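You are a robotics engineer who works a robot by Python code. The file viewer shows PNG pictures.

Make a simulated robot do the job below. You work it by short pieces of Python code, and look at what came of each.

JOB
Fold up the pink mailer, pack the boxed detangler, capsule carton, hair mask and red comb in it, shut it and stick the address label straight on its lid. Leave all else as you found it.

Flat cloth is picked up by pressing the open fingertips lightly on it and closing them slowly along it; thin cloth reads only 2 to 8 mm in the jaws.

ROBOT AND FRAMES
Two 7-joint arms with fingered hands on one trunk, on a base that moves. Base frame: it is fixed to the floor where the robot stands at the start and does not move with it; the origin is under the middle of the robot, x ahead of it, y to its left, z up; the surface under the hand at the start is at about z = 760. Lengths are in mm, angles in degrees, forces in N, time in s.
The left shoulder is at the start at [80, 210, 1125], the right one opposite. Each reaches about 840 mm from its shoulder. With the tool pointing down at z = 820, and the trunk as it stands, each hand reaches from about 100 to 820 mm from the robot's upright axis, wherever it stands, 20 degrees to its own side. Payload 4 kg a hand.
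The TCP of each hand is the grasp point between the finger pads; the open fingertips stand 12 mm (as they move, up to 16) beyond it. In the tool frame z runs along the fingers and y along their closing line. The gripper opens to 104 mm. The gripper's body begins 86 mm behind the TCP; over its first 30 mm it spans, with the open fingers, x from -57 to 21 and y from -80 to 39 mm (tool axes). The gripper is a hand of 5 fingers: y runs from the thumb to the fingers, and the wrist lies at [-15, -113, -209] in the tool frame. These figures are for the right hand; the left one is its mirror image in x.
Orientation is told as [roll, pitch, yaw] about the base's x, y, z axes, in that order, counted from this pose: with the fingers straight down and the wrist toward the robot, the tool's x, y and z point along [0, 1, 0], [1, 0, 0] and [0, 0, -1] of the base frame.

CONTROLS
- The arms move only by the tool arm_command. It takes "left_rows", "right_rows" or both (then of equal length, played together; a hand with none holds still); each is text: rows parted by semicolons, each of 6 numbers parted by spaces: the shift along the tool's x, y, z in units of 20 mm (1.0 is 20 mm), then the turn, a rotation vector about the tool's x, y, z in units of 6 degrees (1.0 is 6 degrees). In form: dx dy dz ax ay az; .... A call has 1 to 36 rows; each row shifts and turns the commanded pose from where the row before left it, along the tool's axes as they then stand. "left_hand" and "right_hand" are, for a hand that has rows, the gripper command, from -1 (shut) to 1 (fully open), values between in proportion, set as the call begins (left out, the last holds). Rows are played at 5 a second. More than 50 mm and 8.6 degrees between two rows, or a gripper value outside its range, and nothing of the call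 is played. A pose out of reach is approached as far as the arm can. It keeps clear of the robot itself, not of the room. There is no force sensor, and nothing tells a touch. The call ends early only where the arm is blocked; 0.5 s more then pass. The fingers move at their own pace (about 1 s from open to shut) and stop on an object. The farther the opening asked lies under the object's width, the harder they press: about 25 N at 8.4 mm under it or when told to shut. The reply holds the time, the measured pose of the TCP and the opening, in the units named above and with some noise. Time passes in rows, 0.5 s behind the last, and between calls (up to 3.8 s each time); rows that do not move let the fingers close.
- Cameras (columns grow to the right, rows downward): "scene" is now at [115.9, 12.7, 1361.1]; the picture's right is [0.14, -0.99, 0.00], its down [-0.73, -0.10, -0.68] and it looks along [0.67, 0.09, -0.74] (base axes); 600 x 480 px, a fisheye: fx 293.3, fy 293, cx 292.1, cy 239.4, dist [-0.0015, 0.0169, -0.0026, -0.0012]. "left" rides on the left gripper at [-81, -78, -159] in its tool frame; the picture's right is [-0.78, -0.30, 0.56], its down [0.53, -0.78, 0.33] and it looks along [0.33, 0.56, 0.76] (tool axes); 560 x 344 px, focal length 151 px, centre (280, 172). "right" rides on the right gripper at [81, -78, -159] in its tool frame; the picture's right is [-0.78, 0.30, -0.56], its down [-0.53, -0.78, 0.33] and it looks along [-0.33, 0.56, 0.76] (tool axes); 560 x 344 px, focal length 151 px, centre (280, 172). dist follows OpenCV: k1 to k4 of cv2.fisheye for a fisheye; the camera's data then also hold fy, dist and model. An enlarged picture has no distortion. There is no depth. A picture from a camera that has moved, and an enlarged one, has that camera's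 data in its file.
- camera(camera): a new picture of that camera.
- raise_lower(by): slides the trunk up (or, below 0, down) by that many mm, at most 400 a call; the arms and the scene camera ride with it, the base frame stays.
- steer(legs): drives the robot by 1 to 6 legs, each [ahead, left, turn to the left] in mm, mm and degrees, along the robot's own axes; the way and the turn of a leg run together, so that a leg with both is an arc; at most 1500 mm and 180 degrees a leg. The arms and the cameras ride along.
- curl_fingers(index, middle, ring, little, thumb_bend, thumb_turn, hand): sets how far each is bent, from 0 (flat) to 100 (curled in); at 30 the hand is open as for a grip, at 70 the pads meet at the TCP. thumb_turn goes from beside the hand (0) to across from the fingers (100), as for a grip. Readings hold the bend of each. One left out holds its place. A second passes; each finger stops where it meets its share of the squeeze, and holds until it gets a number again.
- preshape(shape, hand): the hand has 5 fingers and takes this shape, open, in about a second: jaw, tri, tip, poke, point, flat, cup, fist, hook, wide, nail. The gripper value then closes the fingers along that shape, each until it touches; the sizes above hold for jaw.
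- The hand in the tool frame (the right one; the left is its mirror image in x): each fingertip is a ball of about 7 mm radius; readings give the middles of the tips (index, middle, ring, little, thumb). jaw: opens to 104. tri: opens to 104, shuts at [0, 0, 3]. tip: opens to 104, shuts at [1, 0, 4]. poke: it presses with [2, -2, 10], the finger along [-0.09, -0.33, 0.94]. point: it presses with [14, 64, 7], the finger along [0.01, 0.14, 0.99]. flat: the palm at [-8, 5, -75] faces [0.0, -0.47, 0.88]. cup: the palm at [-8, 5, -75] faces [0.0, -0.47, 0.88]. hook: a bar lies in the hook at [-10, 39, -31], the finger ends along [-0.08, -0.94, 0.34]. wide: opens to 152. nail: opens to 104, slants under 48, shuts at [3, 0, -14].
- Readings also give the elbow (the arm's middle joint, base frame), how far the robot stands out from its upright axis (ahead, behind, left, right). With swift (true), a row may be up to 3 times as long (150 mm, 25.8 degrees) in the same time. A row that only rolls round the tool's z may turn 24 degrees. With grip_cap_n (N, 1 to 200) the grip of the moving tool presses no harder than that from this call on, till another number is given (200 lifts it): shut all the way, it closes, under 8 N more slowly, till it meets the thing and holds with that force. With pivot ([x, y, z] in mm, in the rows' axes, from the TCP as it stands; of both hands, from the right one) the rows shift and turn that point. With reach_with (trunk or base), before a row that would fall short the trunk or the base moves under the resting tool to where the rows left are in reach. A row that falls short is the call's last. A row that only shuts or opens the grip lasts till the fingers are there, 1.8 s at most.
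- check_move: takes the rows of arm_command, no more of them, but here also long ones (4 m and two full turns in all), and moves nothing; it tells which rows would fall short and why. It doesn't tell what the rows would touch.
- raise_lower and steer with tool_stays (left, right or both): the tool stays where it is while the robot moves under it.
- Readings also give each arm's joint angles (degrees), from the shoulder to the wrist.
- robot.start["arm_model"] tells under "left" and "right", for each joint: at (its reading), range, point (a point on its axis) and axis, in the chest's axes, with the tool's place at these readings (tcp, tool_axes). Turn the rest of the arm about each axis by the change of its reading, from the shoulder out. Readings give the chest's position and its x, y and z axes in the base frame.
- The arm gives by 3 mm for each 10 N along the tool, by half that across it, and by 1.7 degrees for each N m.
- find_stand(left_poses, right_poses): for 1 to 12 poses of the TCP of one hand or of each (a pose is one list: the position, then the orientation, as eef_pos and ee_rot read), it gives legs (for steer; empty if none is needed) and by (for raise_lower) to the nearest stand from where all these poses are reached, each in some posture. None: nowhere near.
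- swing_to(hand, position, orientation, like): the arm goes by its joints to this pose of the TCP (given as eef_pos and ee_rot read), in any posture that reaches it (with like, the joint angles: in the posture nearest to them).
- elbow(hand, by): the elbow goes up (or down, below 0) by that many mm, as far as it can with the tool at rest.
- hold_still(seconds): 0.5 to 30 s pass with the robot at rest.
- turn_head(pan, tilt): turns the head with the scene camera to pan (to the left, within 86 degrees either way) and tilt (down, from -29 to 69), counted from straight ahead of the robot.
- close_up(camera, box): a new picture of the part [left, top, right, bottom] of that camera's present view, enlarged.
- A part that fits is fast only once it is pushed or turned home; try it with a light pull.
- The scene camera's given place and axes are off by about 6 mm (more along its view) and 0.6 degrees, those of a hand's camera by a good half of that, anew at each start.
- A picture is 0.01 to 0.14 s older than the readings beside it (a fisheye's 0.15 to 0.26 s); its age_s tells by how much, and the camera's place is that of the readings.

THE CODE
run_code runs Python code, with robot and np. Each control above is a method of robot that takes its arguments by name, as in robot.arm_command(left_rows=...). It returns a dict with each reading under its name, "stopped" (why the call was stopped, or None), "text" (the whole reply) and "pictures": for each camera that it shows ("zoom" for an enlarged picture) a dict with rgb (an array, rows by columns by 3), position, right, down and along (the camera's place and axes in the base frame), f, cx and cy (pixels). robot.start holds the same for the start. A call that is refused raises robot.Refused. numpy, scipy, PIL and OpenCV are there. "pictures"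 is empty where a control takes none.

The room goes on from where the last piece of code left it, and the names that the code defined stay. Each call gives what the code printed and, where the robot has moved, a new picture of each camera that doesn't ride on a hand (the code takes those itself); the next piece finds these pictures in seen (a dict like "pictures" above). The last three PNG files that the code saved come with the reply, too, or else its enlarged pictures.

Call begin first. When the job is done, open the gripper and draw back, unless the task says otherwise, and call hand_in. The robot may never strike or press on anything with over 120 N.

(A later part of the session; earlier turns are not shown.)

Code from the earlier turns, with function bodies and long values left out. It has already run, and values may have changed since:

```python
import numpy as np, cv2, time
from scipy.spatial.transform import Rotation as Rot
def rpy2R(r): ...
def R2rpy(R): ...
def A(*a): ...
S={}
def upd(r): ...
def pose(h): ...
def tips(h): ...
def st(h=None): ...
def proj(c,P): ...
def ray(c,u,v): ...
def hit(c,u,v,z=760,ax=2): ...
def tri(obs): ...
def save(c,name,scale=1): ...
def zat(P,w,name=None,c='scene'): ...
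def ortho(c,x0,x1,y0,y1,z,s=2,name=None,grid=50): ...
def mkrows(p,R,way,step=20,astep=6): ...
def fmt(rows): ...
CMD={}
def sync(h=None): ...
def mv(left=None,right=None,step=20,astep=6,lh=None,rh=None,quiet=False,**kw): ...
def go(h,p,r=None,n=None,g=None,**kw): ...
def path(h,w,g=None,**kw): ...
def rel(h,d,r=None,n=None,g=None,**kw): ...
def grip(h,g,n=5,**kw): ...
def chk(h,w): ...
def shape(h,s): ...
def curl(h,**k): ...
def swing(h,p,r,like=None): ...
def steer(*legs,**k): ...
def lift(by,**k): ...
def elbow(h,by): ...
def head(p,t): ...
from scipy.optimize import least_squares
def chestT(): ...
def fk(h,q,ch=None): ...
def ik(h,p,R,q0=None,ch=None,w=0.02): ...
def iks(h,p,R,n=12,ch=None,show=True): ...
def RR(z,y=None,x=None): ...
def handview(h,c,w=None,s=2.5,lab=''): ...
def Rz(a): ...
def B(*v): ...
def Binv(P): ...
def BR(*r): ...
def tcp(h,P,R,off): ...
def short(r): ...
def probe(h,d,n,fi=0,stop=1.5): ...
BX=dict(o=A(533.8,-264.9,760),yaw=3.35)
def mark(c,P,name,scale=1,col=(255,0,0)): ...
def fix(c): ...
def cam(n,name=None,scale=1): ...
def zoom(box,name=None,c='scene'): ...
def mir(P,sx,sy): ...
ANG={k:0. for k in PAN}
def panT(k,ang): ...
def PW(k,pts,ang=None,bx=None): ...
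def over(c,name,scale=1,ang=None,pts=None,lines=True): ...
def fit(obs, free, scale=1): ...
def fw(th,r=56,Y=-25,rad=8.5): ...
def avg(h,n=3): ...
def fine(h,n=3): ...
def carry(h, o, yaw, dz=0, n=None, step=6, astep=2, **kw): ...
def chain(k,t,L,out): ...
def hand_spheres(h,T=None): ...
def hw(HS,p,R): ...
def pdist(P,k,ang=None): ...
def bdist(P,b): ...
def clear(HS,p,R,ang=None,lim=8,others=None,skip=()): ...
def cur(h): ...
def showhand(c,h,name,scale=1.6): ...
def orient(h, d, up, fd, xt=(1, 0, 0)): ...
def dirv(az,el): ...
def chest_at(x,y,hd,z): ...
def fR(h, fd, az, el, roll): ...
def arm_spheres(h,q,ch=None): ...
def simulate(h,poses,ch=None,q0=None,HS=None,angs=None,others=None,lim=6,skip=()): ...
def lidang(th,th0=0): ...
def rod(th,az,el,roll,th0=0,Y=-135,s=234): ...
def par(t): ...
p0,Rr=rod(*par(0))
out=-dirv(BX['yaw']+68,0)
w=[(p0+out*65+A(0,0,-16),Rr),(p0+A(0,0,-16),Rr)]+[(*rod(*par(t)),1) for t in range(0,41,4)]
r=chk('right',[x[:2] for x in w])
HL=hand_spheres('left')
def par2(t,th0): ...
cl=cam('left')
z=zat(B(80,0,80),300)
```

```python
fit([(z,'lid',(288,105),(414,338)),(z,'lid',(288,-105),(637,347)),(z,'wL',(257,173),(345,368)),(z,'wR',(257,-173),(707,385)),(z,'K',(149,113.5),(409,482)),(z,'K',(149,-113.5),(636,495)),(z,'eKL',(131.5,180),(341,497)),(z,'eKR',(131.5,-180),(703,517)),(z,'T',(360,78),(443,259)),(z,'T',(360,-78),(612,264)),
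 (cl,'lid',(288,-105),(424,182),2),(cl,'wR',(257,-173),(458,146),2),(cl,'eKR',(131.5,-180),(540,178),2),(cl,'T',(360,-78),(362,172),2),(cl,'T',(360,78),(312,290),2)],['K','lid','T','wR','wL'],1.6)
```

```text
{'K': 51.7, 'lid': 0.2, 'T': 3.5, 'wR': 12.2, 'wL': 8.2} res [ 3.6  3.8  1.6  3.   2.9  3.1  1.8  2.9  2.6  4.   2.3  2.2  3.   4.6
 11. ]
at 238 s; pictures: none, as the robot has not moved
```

```python
def T2(*obs):
    P,e=tri([(c,u/s-.5,v/s-.5) for c,u,v,s in obs]);return Binv(P).round(1),e
for a,b in [((637,347),(424,182)),((707,385),(458,146)),((703,517),(540,178)),((636,495),(522,216)),((414,338),(377,314)),((797,589),(583,150))]:
    print(T2((z,*a,1.6),(cl,*b,2)))
zl=zoom([140,40,350,250],None,'left');over(zl,'a.png',1.7)
for nm,uv,Y in [('lidL',(414,338),105),('KL',(409,482),113.5),('earL',(341,497),180),('wL',(345,368),173)]:
    d=ray(z,uv[0]/1.6-.5,uv[1]/1.6-.5)@Rz(BX['yaw']);p=Binv(z['position']);print(nm,(p+d*(Y-p[1])/d[1]).round(1))
```

```text
(array([ 209.6, -104.7,  171.5]), array([0.8, 0.8]))
(array([ 177.9, -171.3,  156.4]), array([0.4, 0.4]))
(array([ 109.9, -179.7,   50.8]), array([0.1, 0.1]))
(array([ 133.6, -113.7,   51.1]), array([0.6, 0.6]))
(array([196.2, 104. , 177.2]), array([2.1, 2.1]))
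(array([  73. , -279. ,   -3.8]), array([1.4, 1.4]))
lidL [197.7 105.  178.5]
KL [124.8 113.5  60.2]
earL [107.3 180.   51.1]
wL [182.  173.  151.9]
at 238 s; pictures: a.png
```

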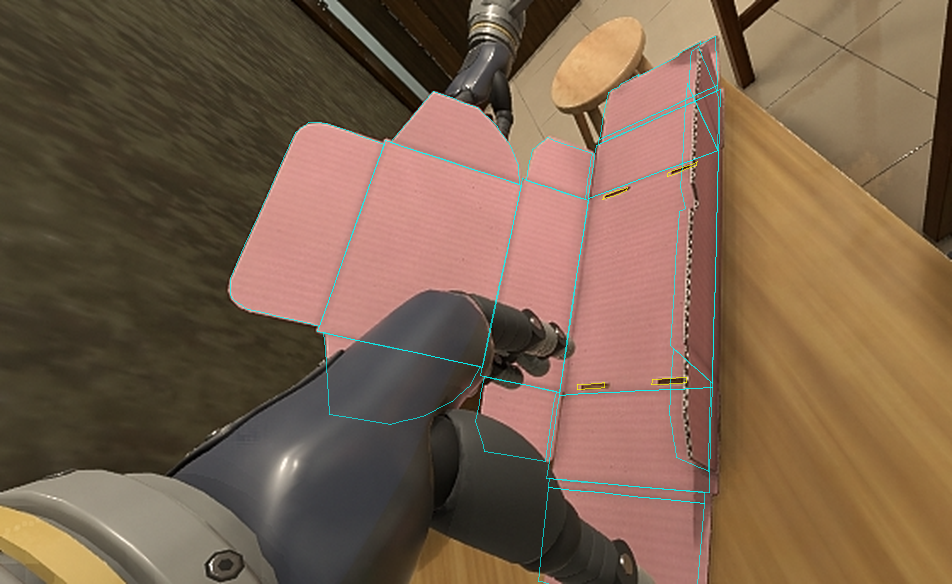

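```python
ANG.update(K=49,lid=3,T=0,wR=8,wL=0,F=89)
Rl=BR(0,-1.5,-25)
def lidang(th,th0=0):
    f=np.clip((th-th0)/35,0,1);return dict(K=th,lid=19*f,wR=np.interp(th,[0,40,80],[22,22,15])*f)
simulate('left',[(B(-5,222,z_),Rl) for z_ in (100,8,8)],None,S['left_joint angles'],HL,[lidang(49,49),lidang(90),lidang(128)],lim=15,skip=('table',))
w=[(*rod(*par2(t,49)),1) for t in range(40,127,4)]
chk('right',[x[:2] for x in w]);
```

```text
0 e0 mg41 [21, 60, -53, 72, 62, -74, -21] elb [394. 139. 950.] wr [ 629.  -10. 1066.] ['card-palm 7', 'card-wrist 13'] []
1 e0 mg51 [21, 52, -56, 67, 59, -64, -28] elb [369. 129. 914.] wr [629. -10. 974.] ['oL-idxT -3', 'oL-midT 5', 'tL-idxT -2', 'tL-midT -2', 'tL-ringT 13', 'iL-thumbT -5', 'iL-midT -4', 'iL-ringT -1', 'iL-idxT 4', 'card-palm 7', 'card-wrist 13'] []
2 e0 mg51 [21, 52, -56, 67, 59, -64, -28] elb [369. 129. 914.] wr [629. -10. 974.] ['eKL-idx0 5', 'oL-idxT -3', 'oL-midT 5', 'tL-idxT -2', 'tL-midT -2', 'tL-ringT 13', 'iL-thumbT -5', 'iL-midT -4', 'iL-ringT -1', 'iL-idxT 4', 'card-palm 7', 'card-wrist 13'] []
every row is in reach
right fingertips at the last pose, as now bent (base frame): [[484.0, -405.0, 892.0], [465.0, -503.0, 892.0], [475.0, -515.0, 897.0], [484.0, -524.0, 901.0], [470.0, -449.0, 875.0]]
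at 238 s; pictures: scene
```

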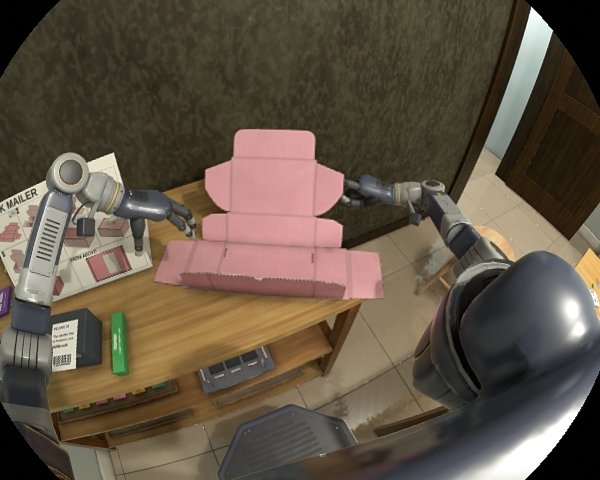

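```python
Rl=BR(0,-1.5,-22)
path('left',[(B(0,228,120),Rl),(B(0,228,30),Rl)])
go('left',B(0,228,7),Rl,step=8);print(Binv(tips('left')).round(1),S['left_bend'])
path('right',[(*rod(*par2(t,49)),1) for t in range(40,89,4)])
z=zat(B(60,0,80),300);over(z,'a.png',1.6,lidang(88,49),pts=np.r_[tips('left'),tips('right')])
```

```text
left [696.6, -107.3, 791.1] [0.1, -1.2, -47.9] err [-2.1  1.5  1.1] aerr [0.3 0.1 0.2] gap 99.8
left [699.8, -107.8, 772.2] [0.3, -1.6, -47.8] err [1.1 1.  5.2] aerr [ 0.1 -0.3  0.3] gap 99.5
[[ 51.4 201.4  10.8]
 [ 59.4 217.1  10.4]
 [ 67.2 233.   13. ]
 [ 68.4 248.8  33.6]
 [-55.3 252.    9.1]] [31.0, 30.0, 30.0, 31.0, 32.0, 97.0]
right [553.3, -506.2, 866.8] [9.3, -36.0, 50.6] err [0.3 1.4 1.3] aerr [-0.1 -0.3 -0.1] gap 27.2
at 245 s; pictures: scene, a.png
```

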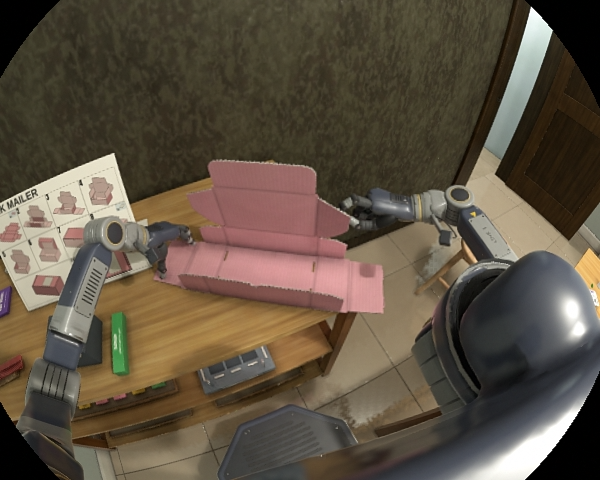

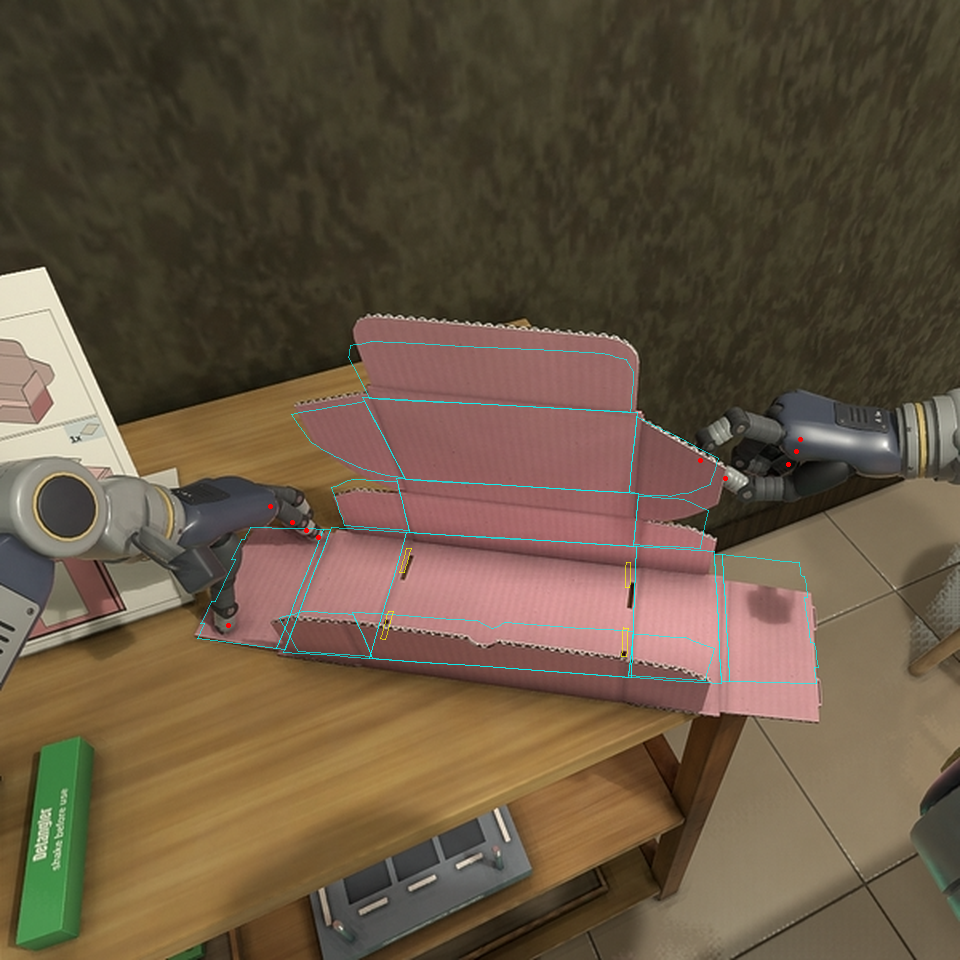

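```python
print(S['right_bend'],S['right_fingertips']);print(S['left_bend'],Binv(tips('left')).round(1))
zz=zat(tips('right')[0],110,'b.png')
fit([(z,'base',(52.5,-109.5),(633,583)),(z,'base',(23,-109.5),(630,607)),(z,'base',(52.5,109.5),(411,556)),(z,'base',(23,109.5),(402,579)),(z,'iL',(-66,277),(198,634)),(z,'iR',(66,-277),(811,593)),(z,'iR',(-66,-277),(819,720))],['x','y','yaw'],1.6)
fit([(z,'eKL',(131.5,180),(336,493)),(z,'eKR',(131.5,-180),(717,538)),(z,'lid',(288,105),(365,385)),(z,'lid',(288,-105),(640,411)),(z,'wL',(257,173),(297,403)),(z,'wR',(257,-173),(726,469))],['K','lid','wR'],1.6)
over(z,'a.png',1.6)
```

```text
[18.0, 100.0, 100.0, 100.0, 100.0, 87.0] [[38.0, 66.5, -34.9], [-9.7, -6.7, -56.5], [-24.6, -9.2, -62.9], [-37.2, -8.9, -67.2], [17.8, 31.1, -25.0]]
[31.0, 29.0, 30.0, 31.0, 28.0, 97.0] [[ 51.9 199.3  10.1]
 [ 61.  214.6   9.5]
 [ 67.9 230.7  12.3]
 [ 69.3 246.6  32.8]
 [-54.1 250.7   8.1]]
{'x': 583.6, 'y': -308.2, 'yaw': -30.1} res [0.6 0.7 1.9 1.8 1.4 1.4 1.3]
{'K': 92.1, 'lid': 5.3, 'wR': 16.2} res [1.  0.8 4.9 3.7 2.9 0.4]
at 245 s; pictures: b.png, a.png
```

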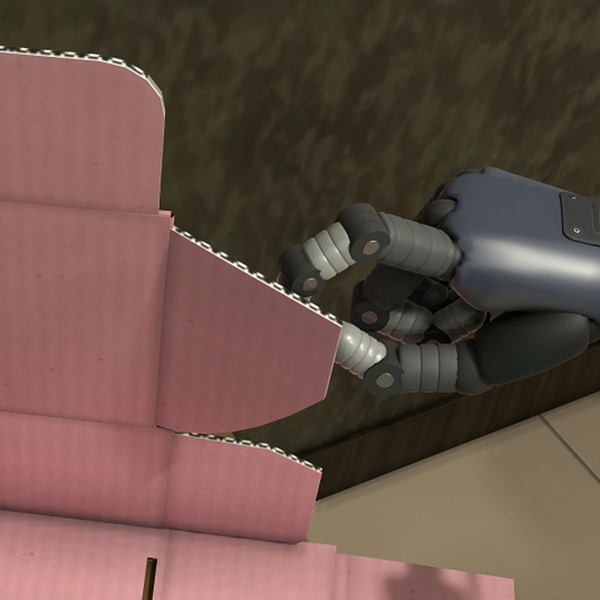

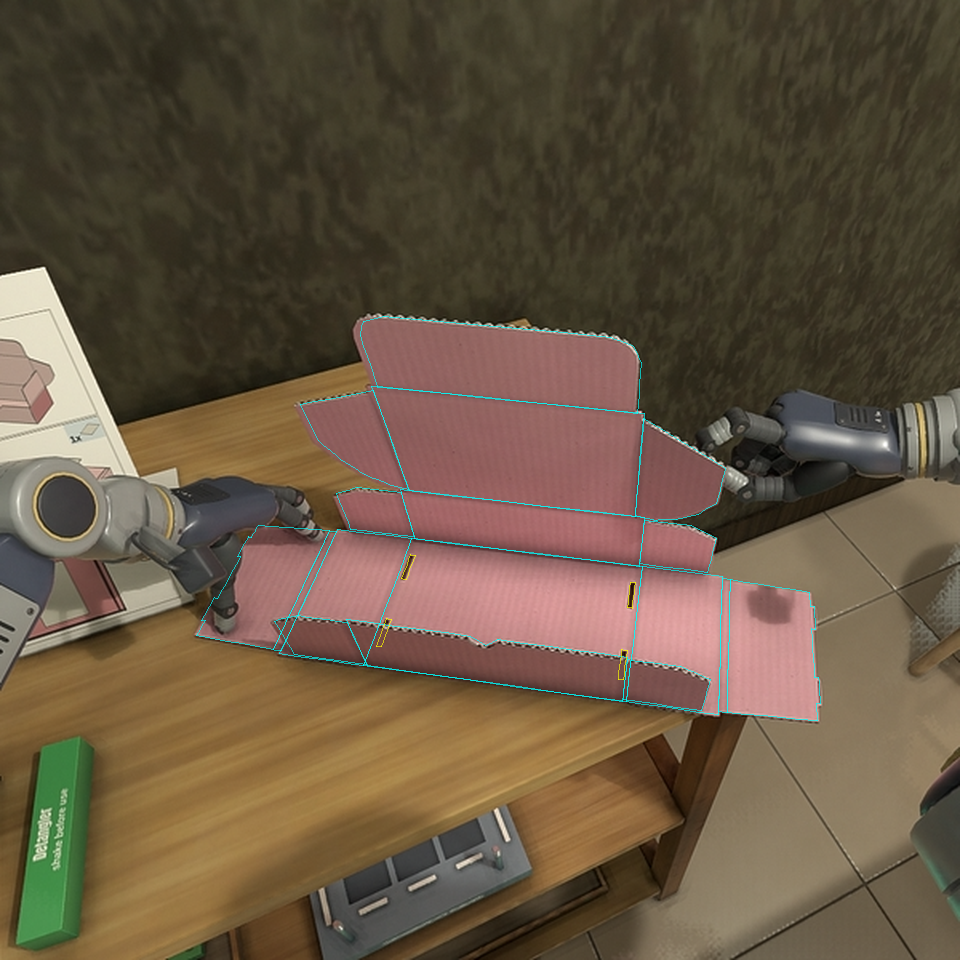

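```python
path('right',[(*rod(*par2(t,57)),1) for t in range(84,33,-5)])
shape('right','point')
p,R=CMD['right'];go('right',p+Rz(BX['yaw'])@A(0,-70,30))
rel('left',[0,0,60])
print(S['right_fingertips'])
p,R=CMD['right']
go('right',[560,-600,950],[0,-25,35])
shape('right','jaw')
go('left',B(-60,200,120),BR(0,0,-50))
z=zat(B(60,0,80),300);cl=cam('left');over(z,'a.png',1.6,dict(K=57,lid=0,wR=5));over(cl,'b.png',2,dict(K=57,lid=0,wR=5));st()
```

```text
right [661.3, -575.7, 787.0] [5.1, -40.0, 44.1] err [-1.3  1.  -0.1] aerr [-0.  -0.3  0.4] gap 27.4
right [626.1, -636.3, 817.2] [4.9, -40.0, 44.1] err [-1.4  1.   0.1] aerr [-0.1 -0.4  0.2] gap 96.0
left [700.5, -107.0, 826.8] [0.1, -1.3, -47.9] err [ 1.8  1.8 -0.2] aerr [0.2 0.1 0.2] gap 97.2
[[14.7, 61.8, -0.1], [-9.7, -6.7, -56.5], [-24.6, -9.2, -62.9], [-37.2, -8.9, -67.2], [18.3, 30.7, -26.7]]
right [560.1, -597.2, 949.9] [-0.4, -24.9, 34.9] err [ 0.1  2.8 -0.1] aerr [-0.4 -0.1 -0.3] gap 96.0
left [635.0, -102.5, 880.8] [0.0, 0.3, -80.1] err [3.  2.5 0.8] aerr [ 0.3  0.1 -0. ] gap 97.1
left [635.0, -102.5, 880.8] [0.0, 0.3, -80.1] gap 97.1 q [23.8, 63.9, -53.7, 72.6, 79.2, -87.3, -46.4] elb [395.0, 156.3, 964.9]
right [560.4, -597.4, 949.4] [-0.4, -25.0, 35.2] gap 94.4 q [105.8, 79.5, -83.5, 92.7, -50.8, 56.0, 120.9] elb [116.9, -681.6, 1052.1]
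t 256.6 stopped None base [102.2, -191.6, 3.5] chest [103.2, -195.1, 1109.7]
at 257 s; pictures: scene, a.png, b.png
```

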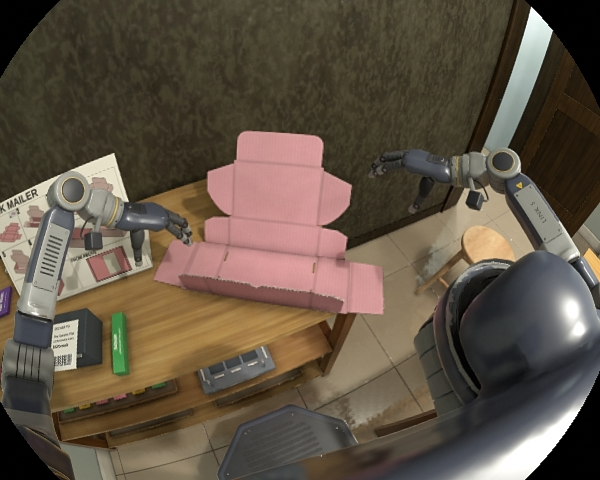

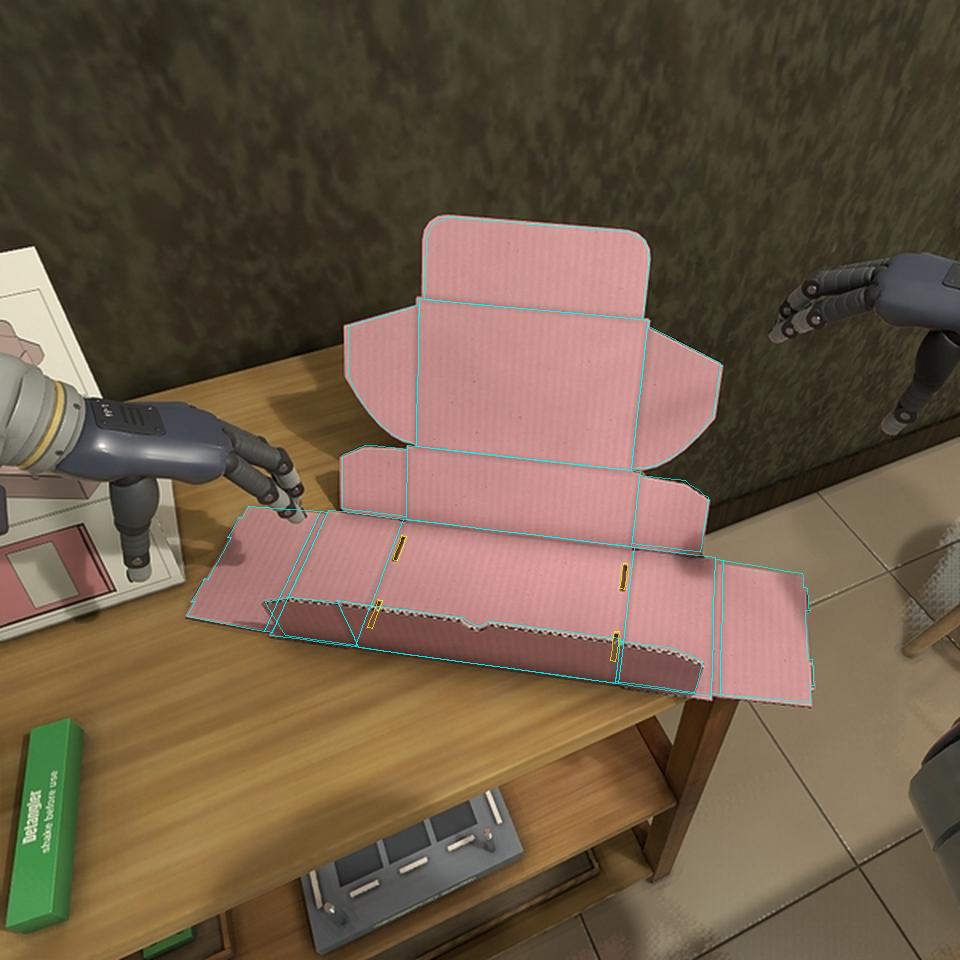

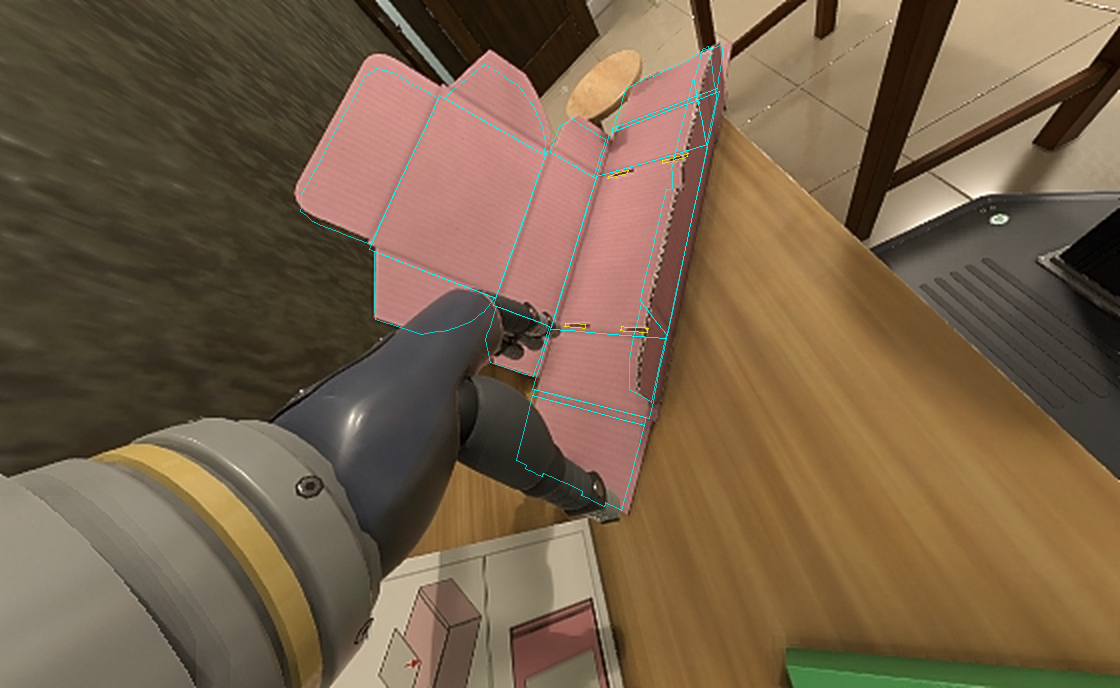

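```python
ANG.update(K=58,lid=0,T=0,wR=9,wL=0)
BX['o']=B(-1,0,0)
lift(150)
TJ=A([[6,59,3],[-11,59,4],[-28,60,0],[-43,57,-19],[0,-60,2]]);HJr=hand_spheres('right',TJ)
def lang(th,th0):
    f=np.clip((th-th0)/35,0,1);return dict(K=th,lid=24*f,T=6*f)
def hook(th,th0=58,Y=30):
    a=lang(th,th0);tot=a['K']+a['lid']+a['T']
    R=BR(0,np.interp(tot,[60,100,150],[0,-12,-5]),0)
    E=PW('T',[(360,Y,0)],a)[0]
    P1=E+Rz(BX['yaw'])@A(9,0,-27);P2=PW('T',[(333,Y,-8.5)],a)[0]
    s=np.interp(tot,[75,95],[0,1]);P=P1*(1-s)+P2*s
    return P-R@A(-5,59,3.5),R
ths=[56,65,75,85,93,105,115,126]
Rl=BR(0,-1.5,-22)
simulate('left',[(B(0,228,7),Rl)],None,S['left_joint angles'],HL,[lang(126,58)],lim=15,skip=('table','iL','oL','tL'))
simulate('right',[hook(t) for t in ths],None,[-17,50,0,80,-10,-100,10],HJr,[lang(t,58) for t in ths],others=hw(HL,B(0,228,7),Rl),lim=10)
```

```text
left [635.1, -102.8, 1029.8] [-0.1, 0.3, -80.0] gap 97.1 q [24.0, 64.5, -54.5, 72.6, 79.9, -86.9, -46.0] elb [395.1, 160.0, 1121.1]
right [559.8, -598.3, 1098.4] [-0.4, -25.0, 35.2] gap 94.4 q [105.7, 79.7, -83.3, 92.7, -50.8, 56.1, 121.2] elb [112.1, -681.9, 1201.1]
t 261.6 stopped None base [102.2, -191.6, 3.5] chest [104.5, -194.9, 1257.9]
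0 e0 mg39 [13, 46, -58, 41, 69, -44, -50] elb [ 362.   96. 1042.] wr [636.  -7. 973.] ['eKL-idx1 13', 'card-palm 0', 'card-wrist 6'] ['card-fore 17']
0 e0 mg30 [-8, 46, 3, 69, -25, -85, 34] elb [ 394. -359. 1036.] wr [ 653. -325. 1185.] ['T-idx1 -5', 'T-ring1 -2', 'T-lit2 -1', 'T-mid1 4'] []
1 e0 mg22 [-12, 40, 1, 85, -28, -93, 35] elb [ 367. -350. 1016.] wr [ 594. -291. 1204.] ['T-idx1 -7', 'T-ring1 -3', 'T-lit2 -3', 'T-mid1 2'] []
2 e0 mg15 [-19, 32, -4, 99, -36, -100, 41] elb [ 324. -347.  991.] wr [ 512. -244. 1202.] ['T-idx1 -8', 'T-ring1 -6', 'T-lit2 -6', 'T-mid1 -1'] []
3 e0 mg9 [-26, 25, -9, 107, -42, -106, 47] elb [ 293. -347.  978.] wr [ 447. -206. 1194.] ['T-idx1 -4', 'T-midT 0', 'T-litT 1', 'T-ring1 1'] []
4 e0 mg3 [-32, 22, -12, 110, -44, -112, 53] elb [ 276. -347.  973.] wr [ 407. -183. 1188.] ['T-midT 0', 'T-idxT 1', 'T-ringT 3', 'T-litT 8'] []
5 e0 mg2 [-51, 18, 1, 110, -49, -113, 57] elb [ 239. -339.  967.] wr [ 370. -161. 1171.] ['T-midT 0', 'T-idxT 1', 'T-ringT 3'] []
6 e0 mg2 [-64, 15, 9, 109, -50, -113, 64] elb [ 215. -344.  963.] wr [ 343. -146. 1149.] ['T-midT 0', 'T-idxT 1', 'T-ringT 4'] []
7 e0 mg2 [-68, 11, 7, 106, -48, -113, 74] elb [ 205. -362.  960.] wr [ 316. -130. 1115.] ['T-midT 0', 'T-idxT 1', 'T-ringT 4'] []
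at 262 s; pictures: scene
```

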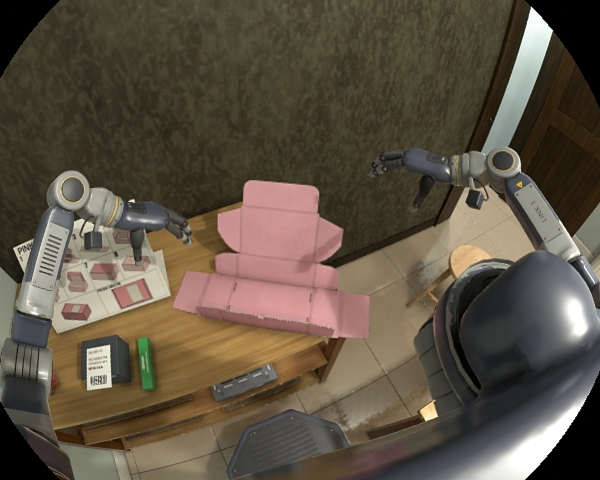

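```python
def hook(th,th0=58,Y=25):
    a=lang(th,th0);tot=a['K']+a['lid']+a['T']
    R=Rz(BX['yaw']+22)@rpy2R([0,np.interp(tot,[60,100,150],[0,-14,-22]),0])
    E=PW('T',[(360,Y,0)],a)[0]
    P1=E+Rz(BX['yaw'])@A(15,0,-25);P2=PW('T',[(333,Y,-8.5)],a)[0]
    s=np.interp(tot,[85,105],[0,1]);P=P1*(1-s)+P2*s
    return P-R@A(6,59,3),R
simulate('right',[hook(t) for t in ths],None,[-17,50,0,80,-10,-100,10],HJr,[lang(t,58) for t in ths],others=hw(HL,B(0,228,7),Rl),lim=10)
p,R=hook(54)
swing('right',[620,-470,1110],[0,-15,0],like=[0,46,3,80,-10,-95,20])
path('left',[(B(0,226,120),Rl),(B(0,226,30),Rl)],g=1);fine('left')
go('left',B(0,226,4),Rl,step=8);print(Binv(tips('left')).round(1),S['left_bend'])
path('right',[(p+A(0,0,70),R),(p,R)],g=1)
z=zat(B(60,0,110),300);over(z,'a.png',1.6,pts=np.r_[tips('left'),tips('right')]);over(cam('right'),'b.png',2)
```

```text
0 e0 mg33 [0, 43, 8, 76, -8, -82, 3] elb [ 384. -385. 1025.] wr [ 637. -407. 1187.] ['T-idx1 -0'] []
1 e0 mg27 [-4, 36, 6, 93, -10, -88, 7] elb [ 351. -376. 1002.] wr [ 574. -377. 1204.] ['T-idx1 -2'] []
2 e0 mg26 [-11, 23, 2, 112, -16, -89, 14] elb [ 290. -375.  974.] wr [ 486. -335. 1198.] ['T-idx1 -5', 'T-mid1 9', 'T-ring1 10'] []
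3 e0 mg24 [-18, 10, -5, 123, -26, -87, 25] elb [ 224. -390.  959.] wr [ 408. -296. 1177.] ['T-idx1 -5', 'T-midT 6'] []
4 e0 mg20 [-25, 0, -11, 127, -37, -84, 36] elb [ 179. -413.  958.] wr [ 356. -269. 1153.] ['T-idx1 0', 'T-midT 6'] []
5 e0 mg21 [-31, -8, -18, 126, -49, -83, 49] elb [ 147. -441.  963.] wr [ 309. -244. 1123.] ['T-idxT 0', 'T-midT 5'] []
6 e0 mg25 [-35, -13, -23, 122, -58, -83, 61] elb [ 131. -461.  970.] wr [ 274. -225. 1090.] ['T-idxT 1', 'T-midT 4'] []
7 e0 mg32 [-38, -16, -27, 115, -64, -83, 73] elb [ 126. -474.  974.] wr [ 243. -208. 1051.] ['T-idxT 0', 'T-midT 2', 'T-ringT 8'] []
right [620.4, -470.5, 1109.7] [0.2, -15.0, 0.0] gap 94.9 q [-32.0, 69.7, 71.0, 118.1, -29.0, -96.0, -61.7] elb [409.8, -221.0, 1149.4]
t 272.7 stopped None base [102.2, -191.6, 3.5] chest [105.3, -192.3, 1260.1]
left [696.9, -110.8, 792.9] [0.0, -1.9, -52.3] err [0.9 1.3 2.9] aerr [-0.3 -0.2 -0.2] gap 97.1
left [695.3, -111.6, 790.0] [-0.3, -1.4, -51.9] err [-0.7  0.5  0. ] aerr [-0.1  0.3  0.2] gap 97.1
left [696.9, -114.2, 772.7] [0.0, -2.1, -51.7] err [ 0.9 -2.1  8.7] aerr [-0.5 -0.4  0.4] gap 94.5
[[ 52.8 196.7  11.8]
 [ 59.3 213.   12.4]
 [ 68.4 228.4  13.9]
 [ 69.6 244.4  34.4]
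 [-54.7 245.7  10.4]] [31.0, 31.0, 30.0, 31.0, 34.0, 97.0]
right [755.7, -412.2, 972.1] [0.0, -0.2, -8.1] err [-2.4  0.2  0.4] aerr [-0.  -0.2 -0. ] gap 94.9
at 285 s; pictures: scene, a.png, b.png
```

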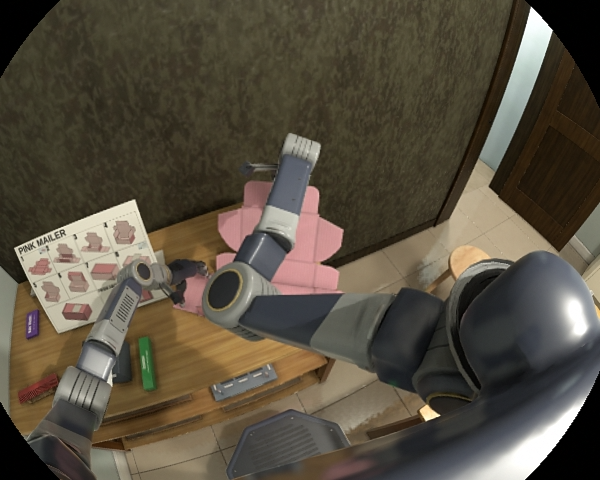

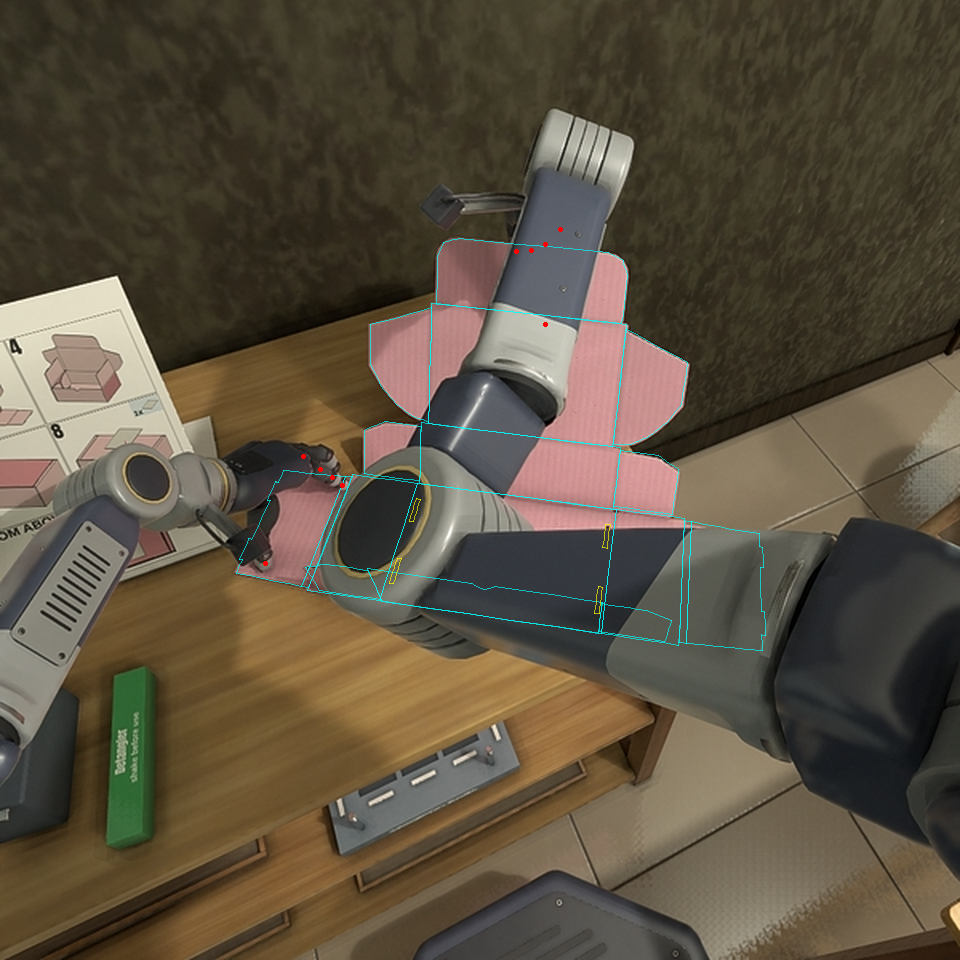

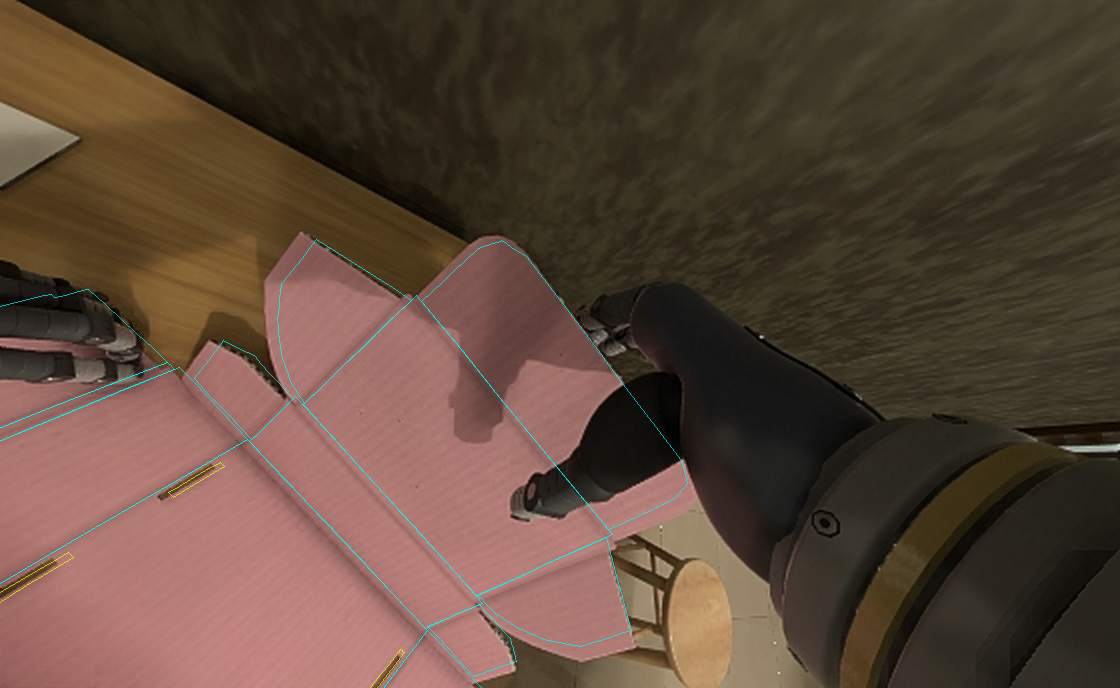

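```python
tp=CMD['right']
elbow('right',-130)
r=chk('right',[hook(t) for t in range(58,127,8)])
```

```text
>> right hand out of reach, approached as far as the arm can: row 1
right [755.2, -410.7, 970.5] [-0.4, -0.2, -8.1] gap 94.9 q [-6.1, 44.0, 18.3, 74.5, -13.1, -79.2, -1.9] elb [386.2, -358.0, 1029.1]
t 288.3 stopped None base [102.1, -191.6, 3.5] chest [101.7, -193.6, 1259.1]
every row is in reach
right fingertips at the last pose, as now bent (base frame): [[493.0, -227.0, 932.0], [491.0, -244.0, 931.0], [487.0, -259.0, 935.0], [476.0, -274.0, 951.0], [383.0, -217.0, 889.0]]
at 289 s; pictures: scene
```

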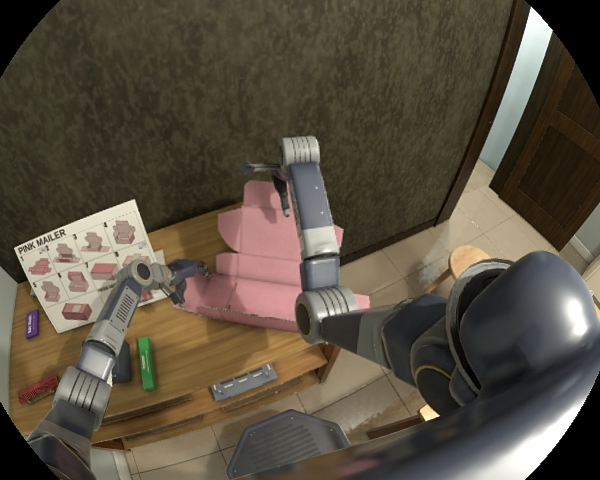

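```python
CMD['right']=avg('right',2)
path('right',[(*hook(t),1) for t in np.arange(55,100.1,2.5)])
ANG.update(lang(100,58))
z=zat(B(20,0,110),300);over(z,'a.png',1.6,pts=np.r_[tips('left'),tips('right')]);cl=cam('left');over(cl,'b.png',2);over(cam('right'),'c.png',2);print(S['right_fingertips'])
```

```text
right [505.6, -265.6, 977.0] [0.0, -18.9, -8.3] err [ 2.4 -1.9  1.7] aerr [-0.  -0.1 -0.2] gap 94.9
[[7.2, 55.9, 3.2], [-10.8, 59.2, 3.9], [-26.4, 59.9, -0.5], [-42.3, 57.3, -20.0], [0.1, -58.8, 1.1]]
at 298 s; pictures: scene, a.png, b.png, c.png
```

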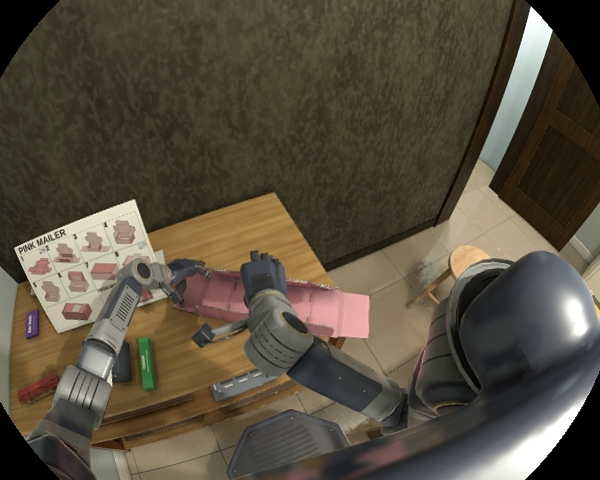

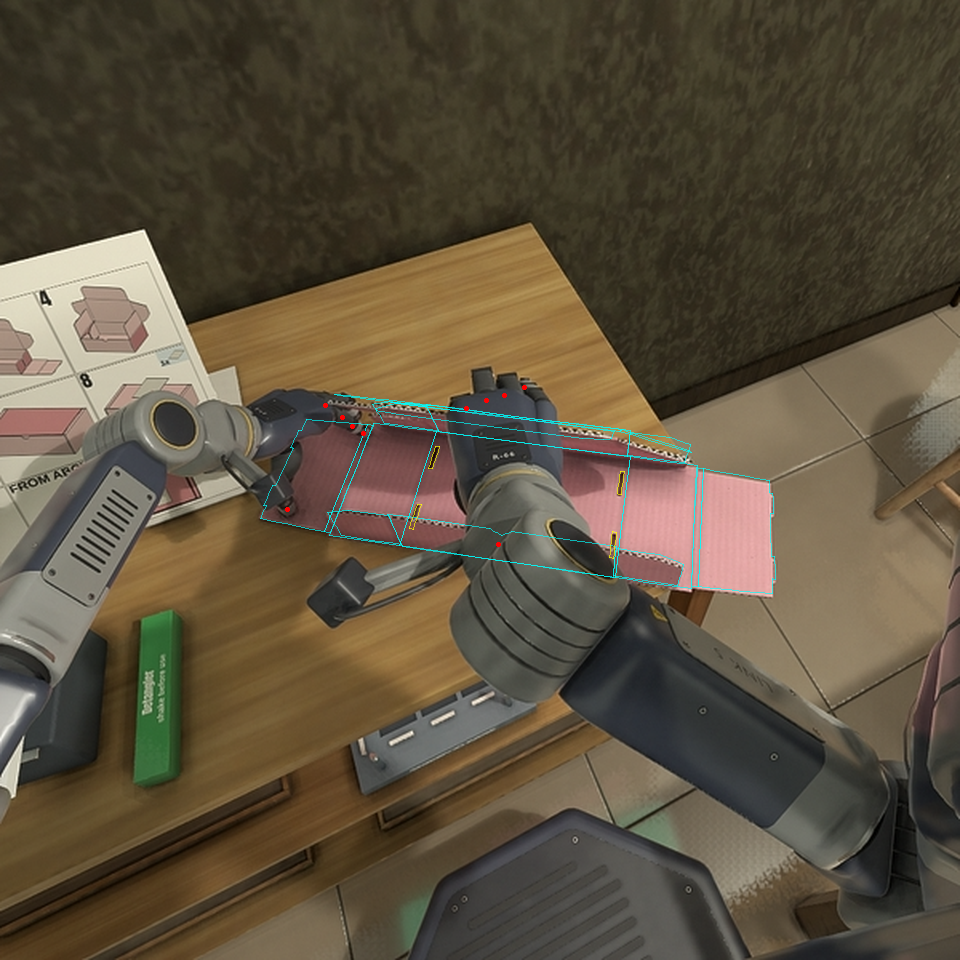

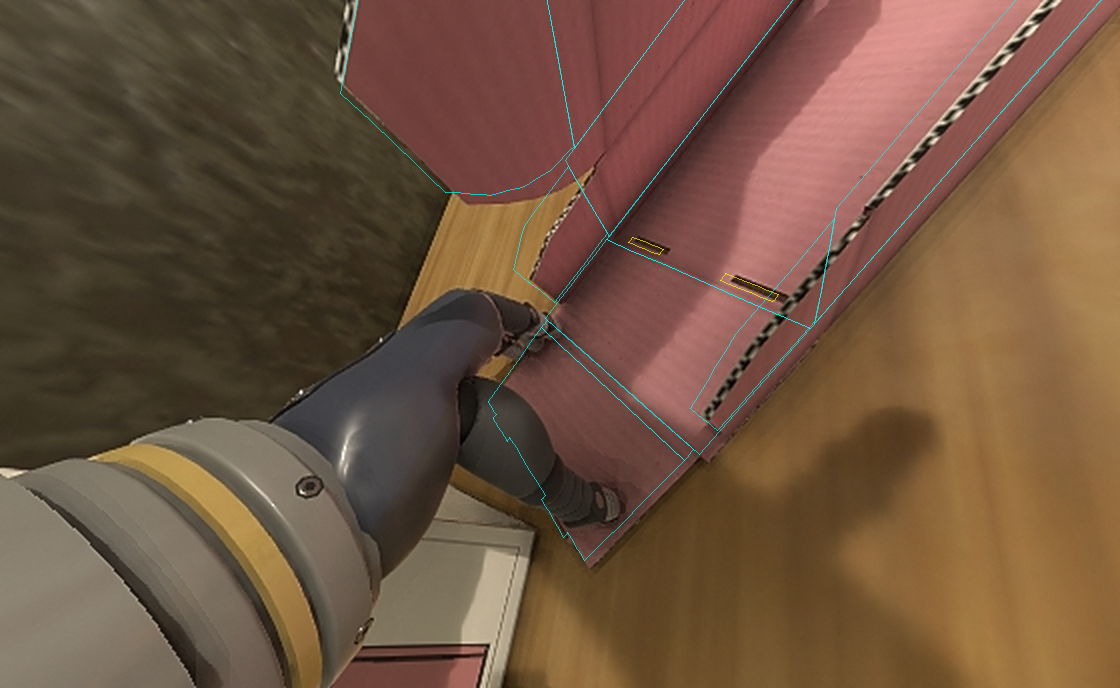

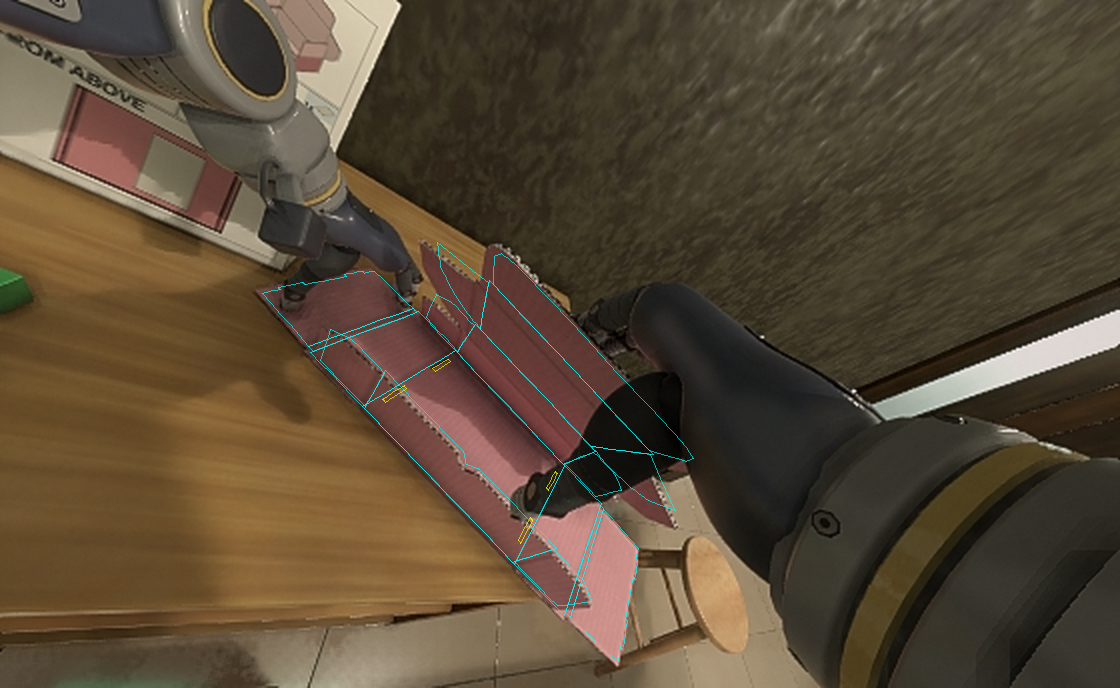

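```python
HCF={'left':np.zeros(6),'right':np.zeros(6)}
def fixh(c,v):
    c=dict(c);M=np.c_[c['right'],c['down'],c['along']]
    c['position']=c['position']+M@A(v[:3]);M=M@Rot.from_rotvec(np.radians(v[3:])).as_matrix()
    c['right'],c['down'],c['along']=M.T;return c
def calib(obs):
    def res(v):
        o=[]
        for c,P,uv,sc in obs:
            k=fixh(c,v);o+=list(np.cross(P-k['position'],ray(k,uv[0]/sc-.5,uv[1]/sc-.5)))
        return np.r_[o,v[:3]/3.5*1.0,v[3:]/0.4*1.0]
    s=least_squares(res,np.zeros(6));print(s.x.round(2),np.linalg.norm(s.fun[:-6].reshape(-1,3),axis=1).round(1));return s.x
zl=zoom([240,60,420,300],None,'left');over(zl,'a.png',1.7);print(zl['rgb'].shape)
```

```text
(344, 560, 3)
at 300 s; pictures: a.png
```

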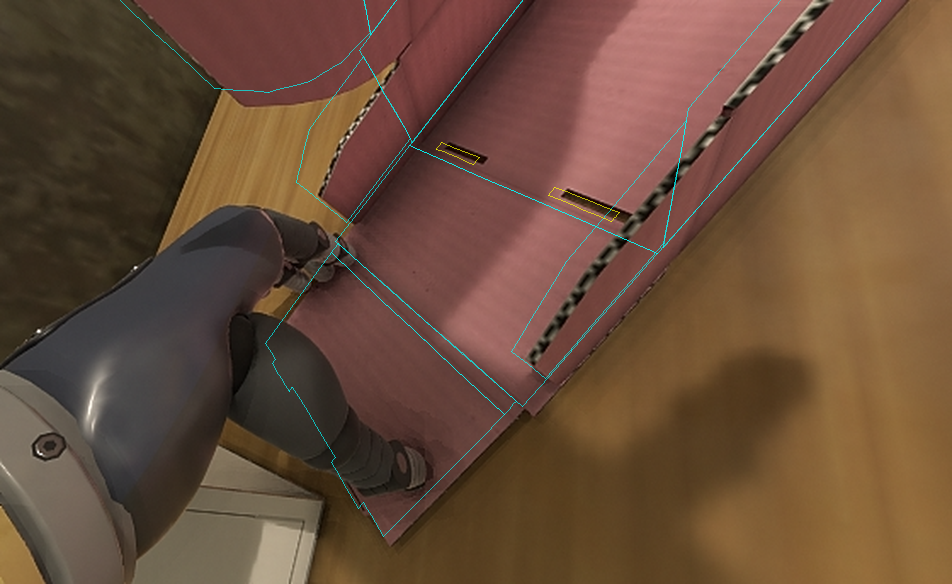

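```python
v=calib([(zl,PW('base',[(52.5,109.5)])[0],(442,145),1.7),(zl,PW('base',[(23,109.5)])[0],(486,161),1.7),(zl,PW('base',[(-23,109.5)])[0],(564,192),1.7),(zl,PW('iL',[(-66,277)])[0],(391,543),1.7),(zl,PW('oL',[(-73,194.5)])[0],(536,414),1.7),(zl,tips('left')[4],(409,468),1.7)])
zf=fixh(zl,v)
fit([(zf,'eKL',(131.5,180),(322,196)),(zf,'K',(149,113.5),(399,58)),(zf,'eFL',(-132,180),(533,362)),(zf,'F',(-150,113.5),(728,106)),(zf,'wL',(211,173),(219,89))],['K','F','lid'],1.7)
over(zf,'a.png',1.7)
```

```text
[-2.88 -1.06  3.19 -0.06 -0.05  0.03] [2.  1.1 0.9 0.4 0.9 0.7]
{'K': 114.8, 'F': 87.6, 'lid': -5.4} res [1.1 2.  0.2 0.4 1. ]
at 300 s; pictures: a.png
```

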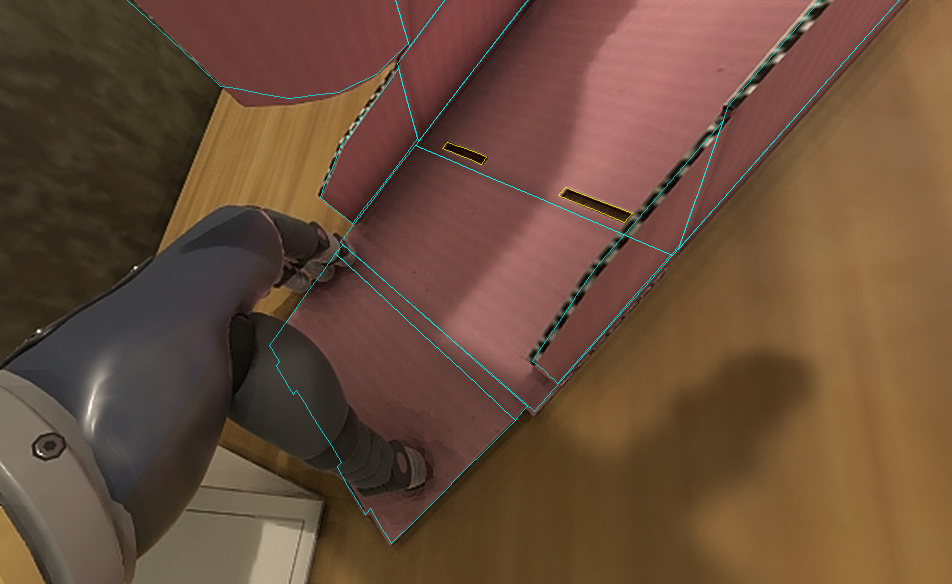

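```python
HCF['left']=v.copy()
path('right',[(*hook(t),1) for t in np.arange(102,109.1,1.75)])
ANG.update(K=124,lid=3,T=2)
zl=zoom([240,60,420,300],None,'left');zf=fixh(zl,v);over(zf,'a.png',1.7)
```

```text
right [473.9, -247.5, 954.8] [0.0, -20.2, -8.5] err [ 0.2 -1.   1.4] aerr [ 0.   0.  -0.4] gap 94.0
at 304 s; pictures: scene, a.png
```

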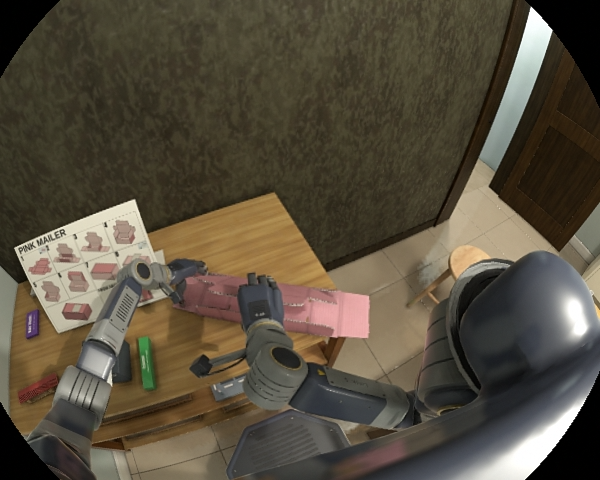

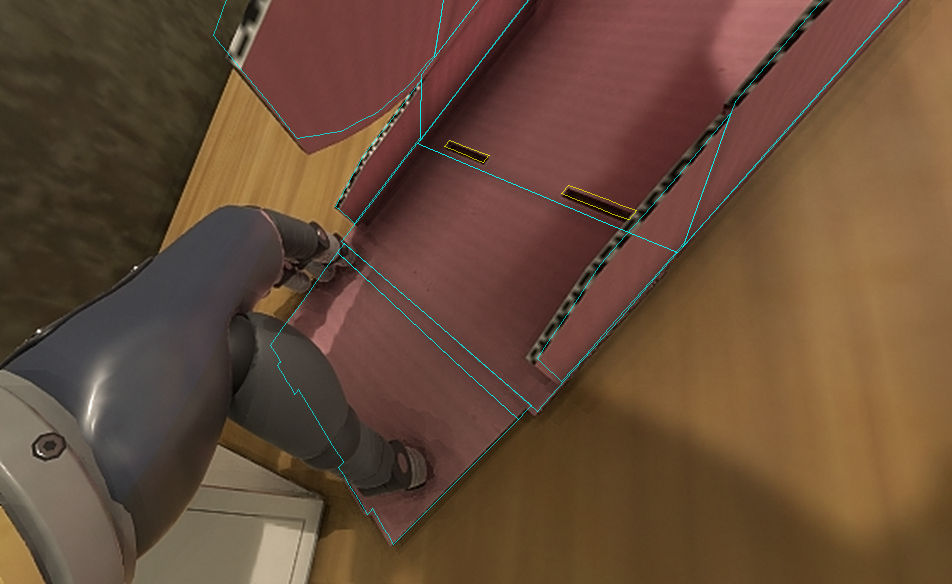

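```python
def lang(th,th0):
    f=np.clip((th-th0)/35,0,1);return dict(K=th,lid=4*f,T=2*f)
path('right',[(*hook(t,89),1) for t in np.arange(122,79,-3)])
rel('right',[0,0,60])
go('right',[470,-470,1080],[0,-15,10],step=25)
ANG.update(K=89,lid=0,T=0)
zl=zoom([240,60,420,300],None,'left');zf=fixh(zl,v);over(zf,'a.png',1.7)
z=zat(B(20,0,110),300);over(z,'b.png',1.6)
```

```text
right [659.2, -354.0, 1014.8] [0.0, -7.0, -8.3] err [ 3.9 -1.2 -0.1] aerr [-0.  -0.  -0.2] gap 94.7
right [658.4, -354.7, 1074.5] [-0.1, -7.1, -8.3] err [ 3.1 -1.9 -0.4] aerr [-0.1 -0.1 -0.2] gap 94.7
right [470.3, -470.7, 1078.8] [-0.1, -15.0, 10.1] err [ 0.3 -0.7 -1.2] aerr [-0.1 -0.   0.1] gap 94.7
at 314 s; pictures: scene, a.png, b.png
```

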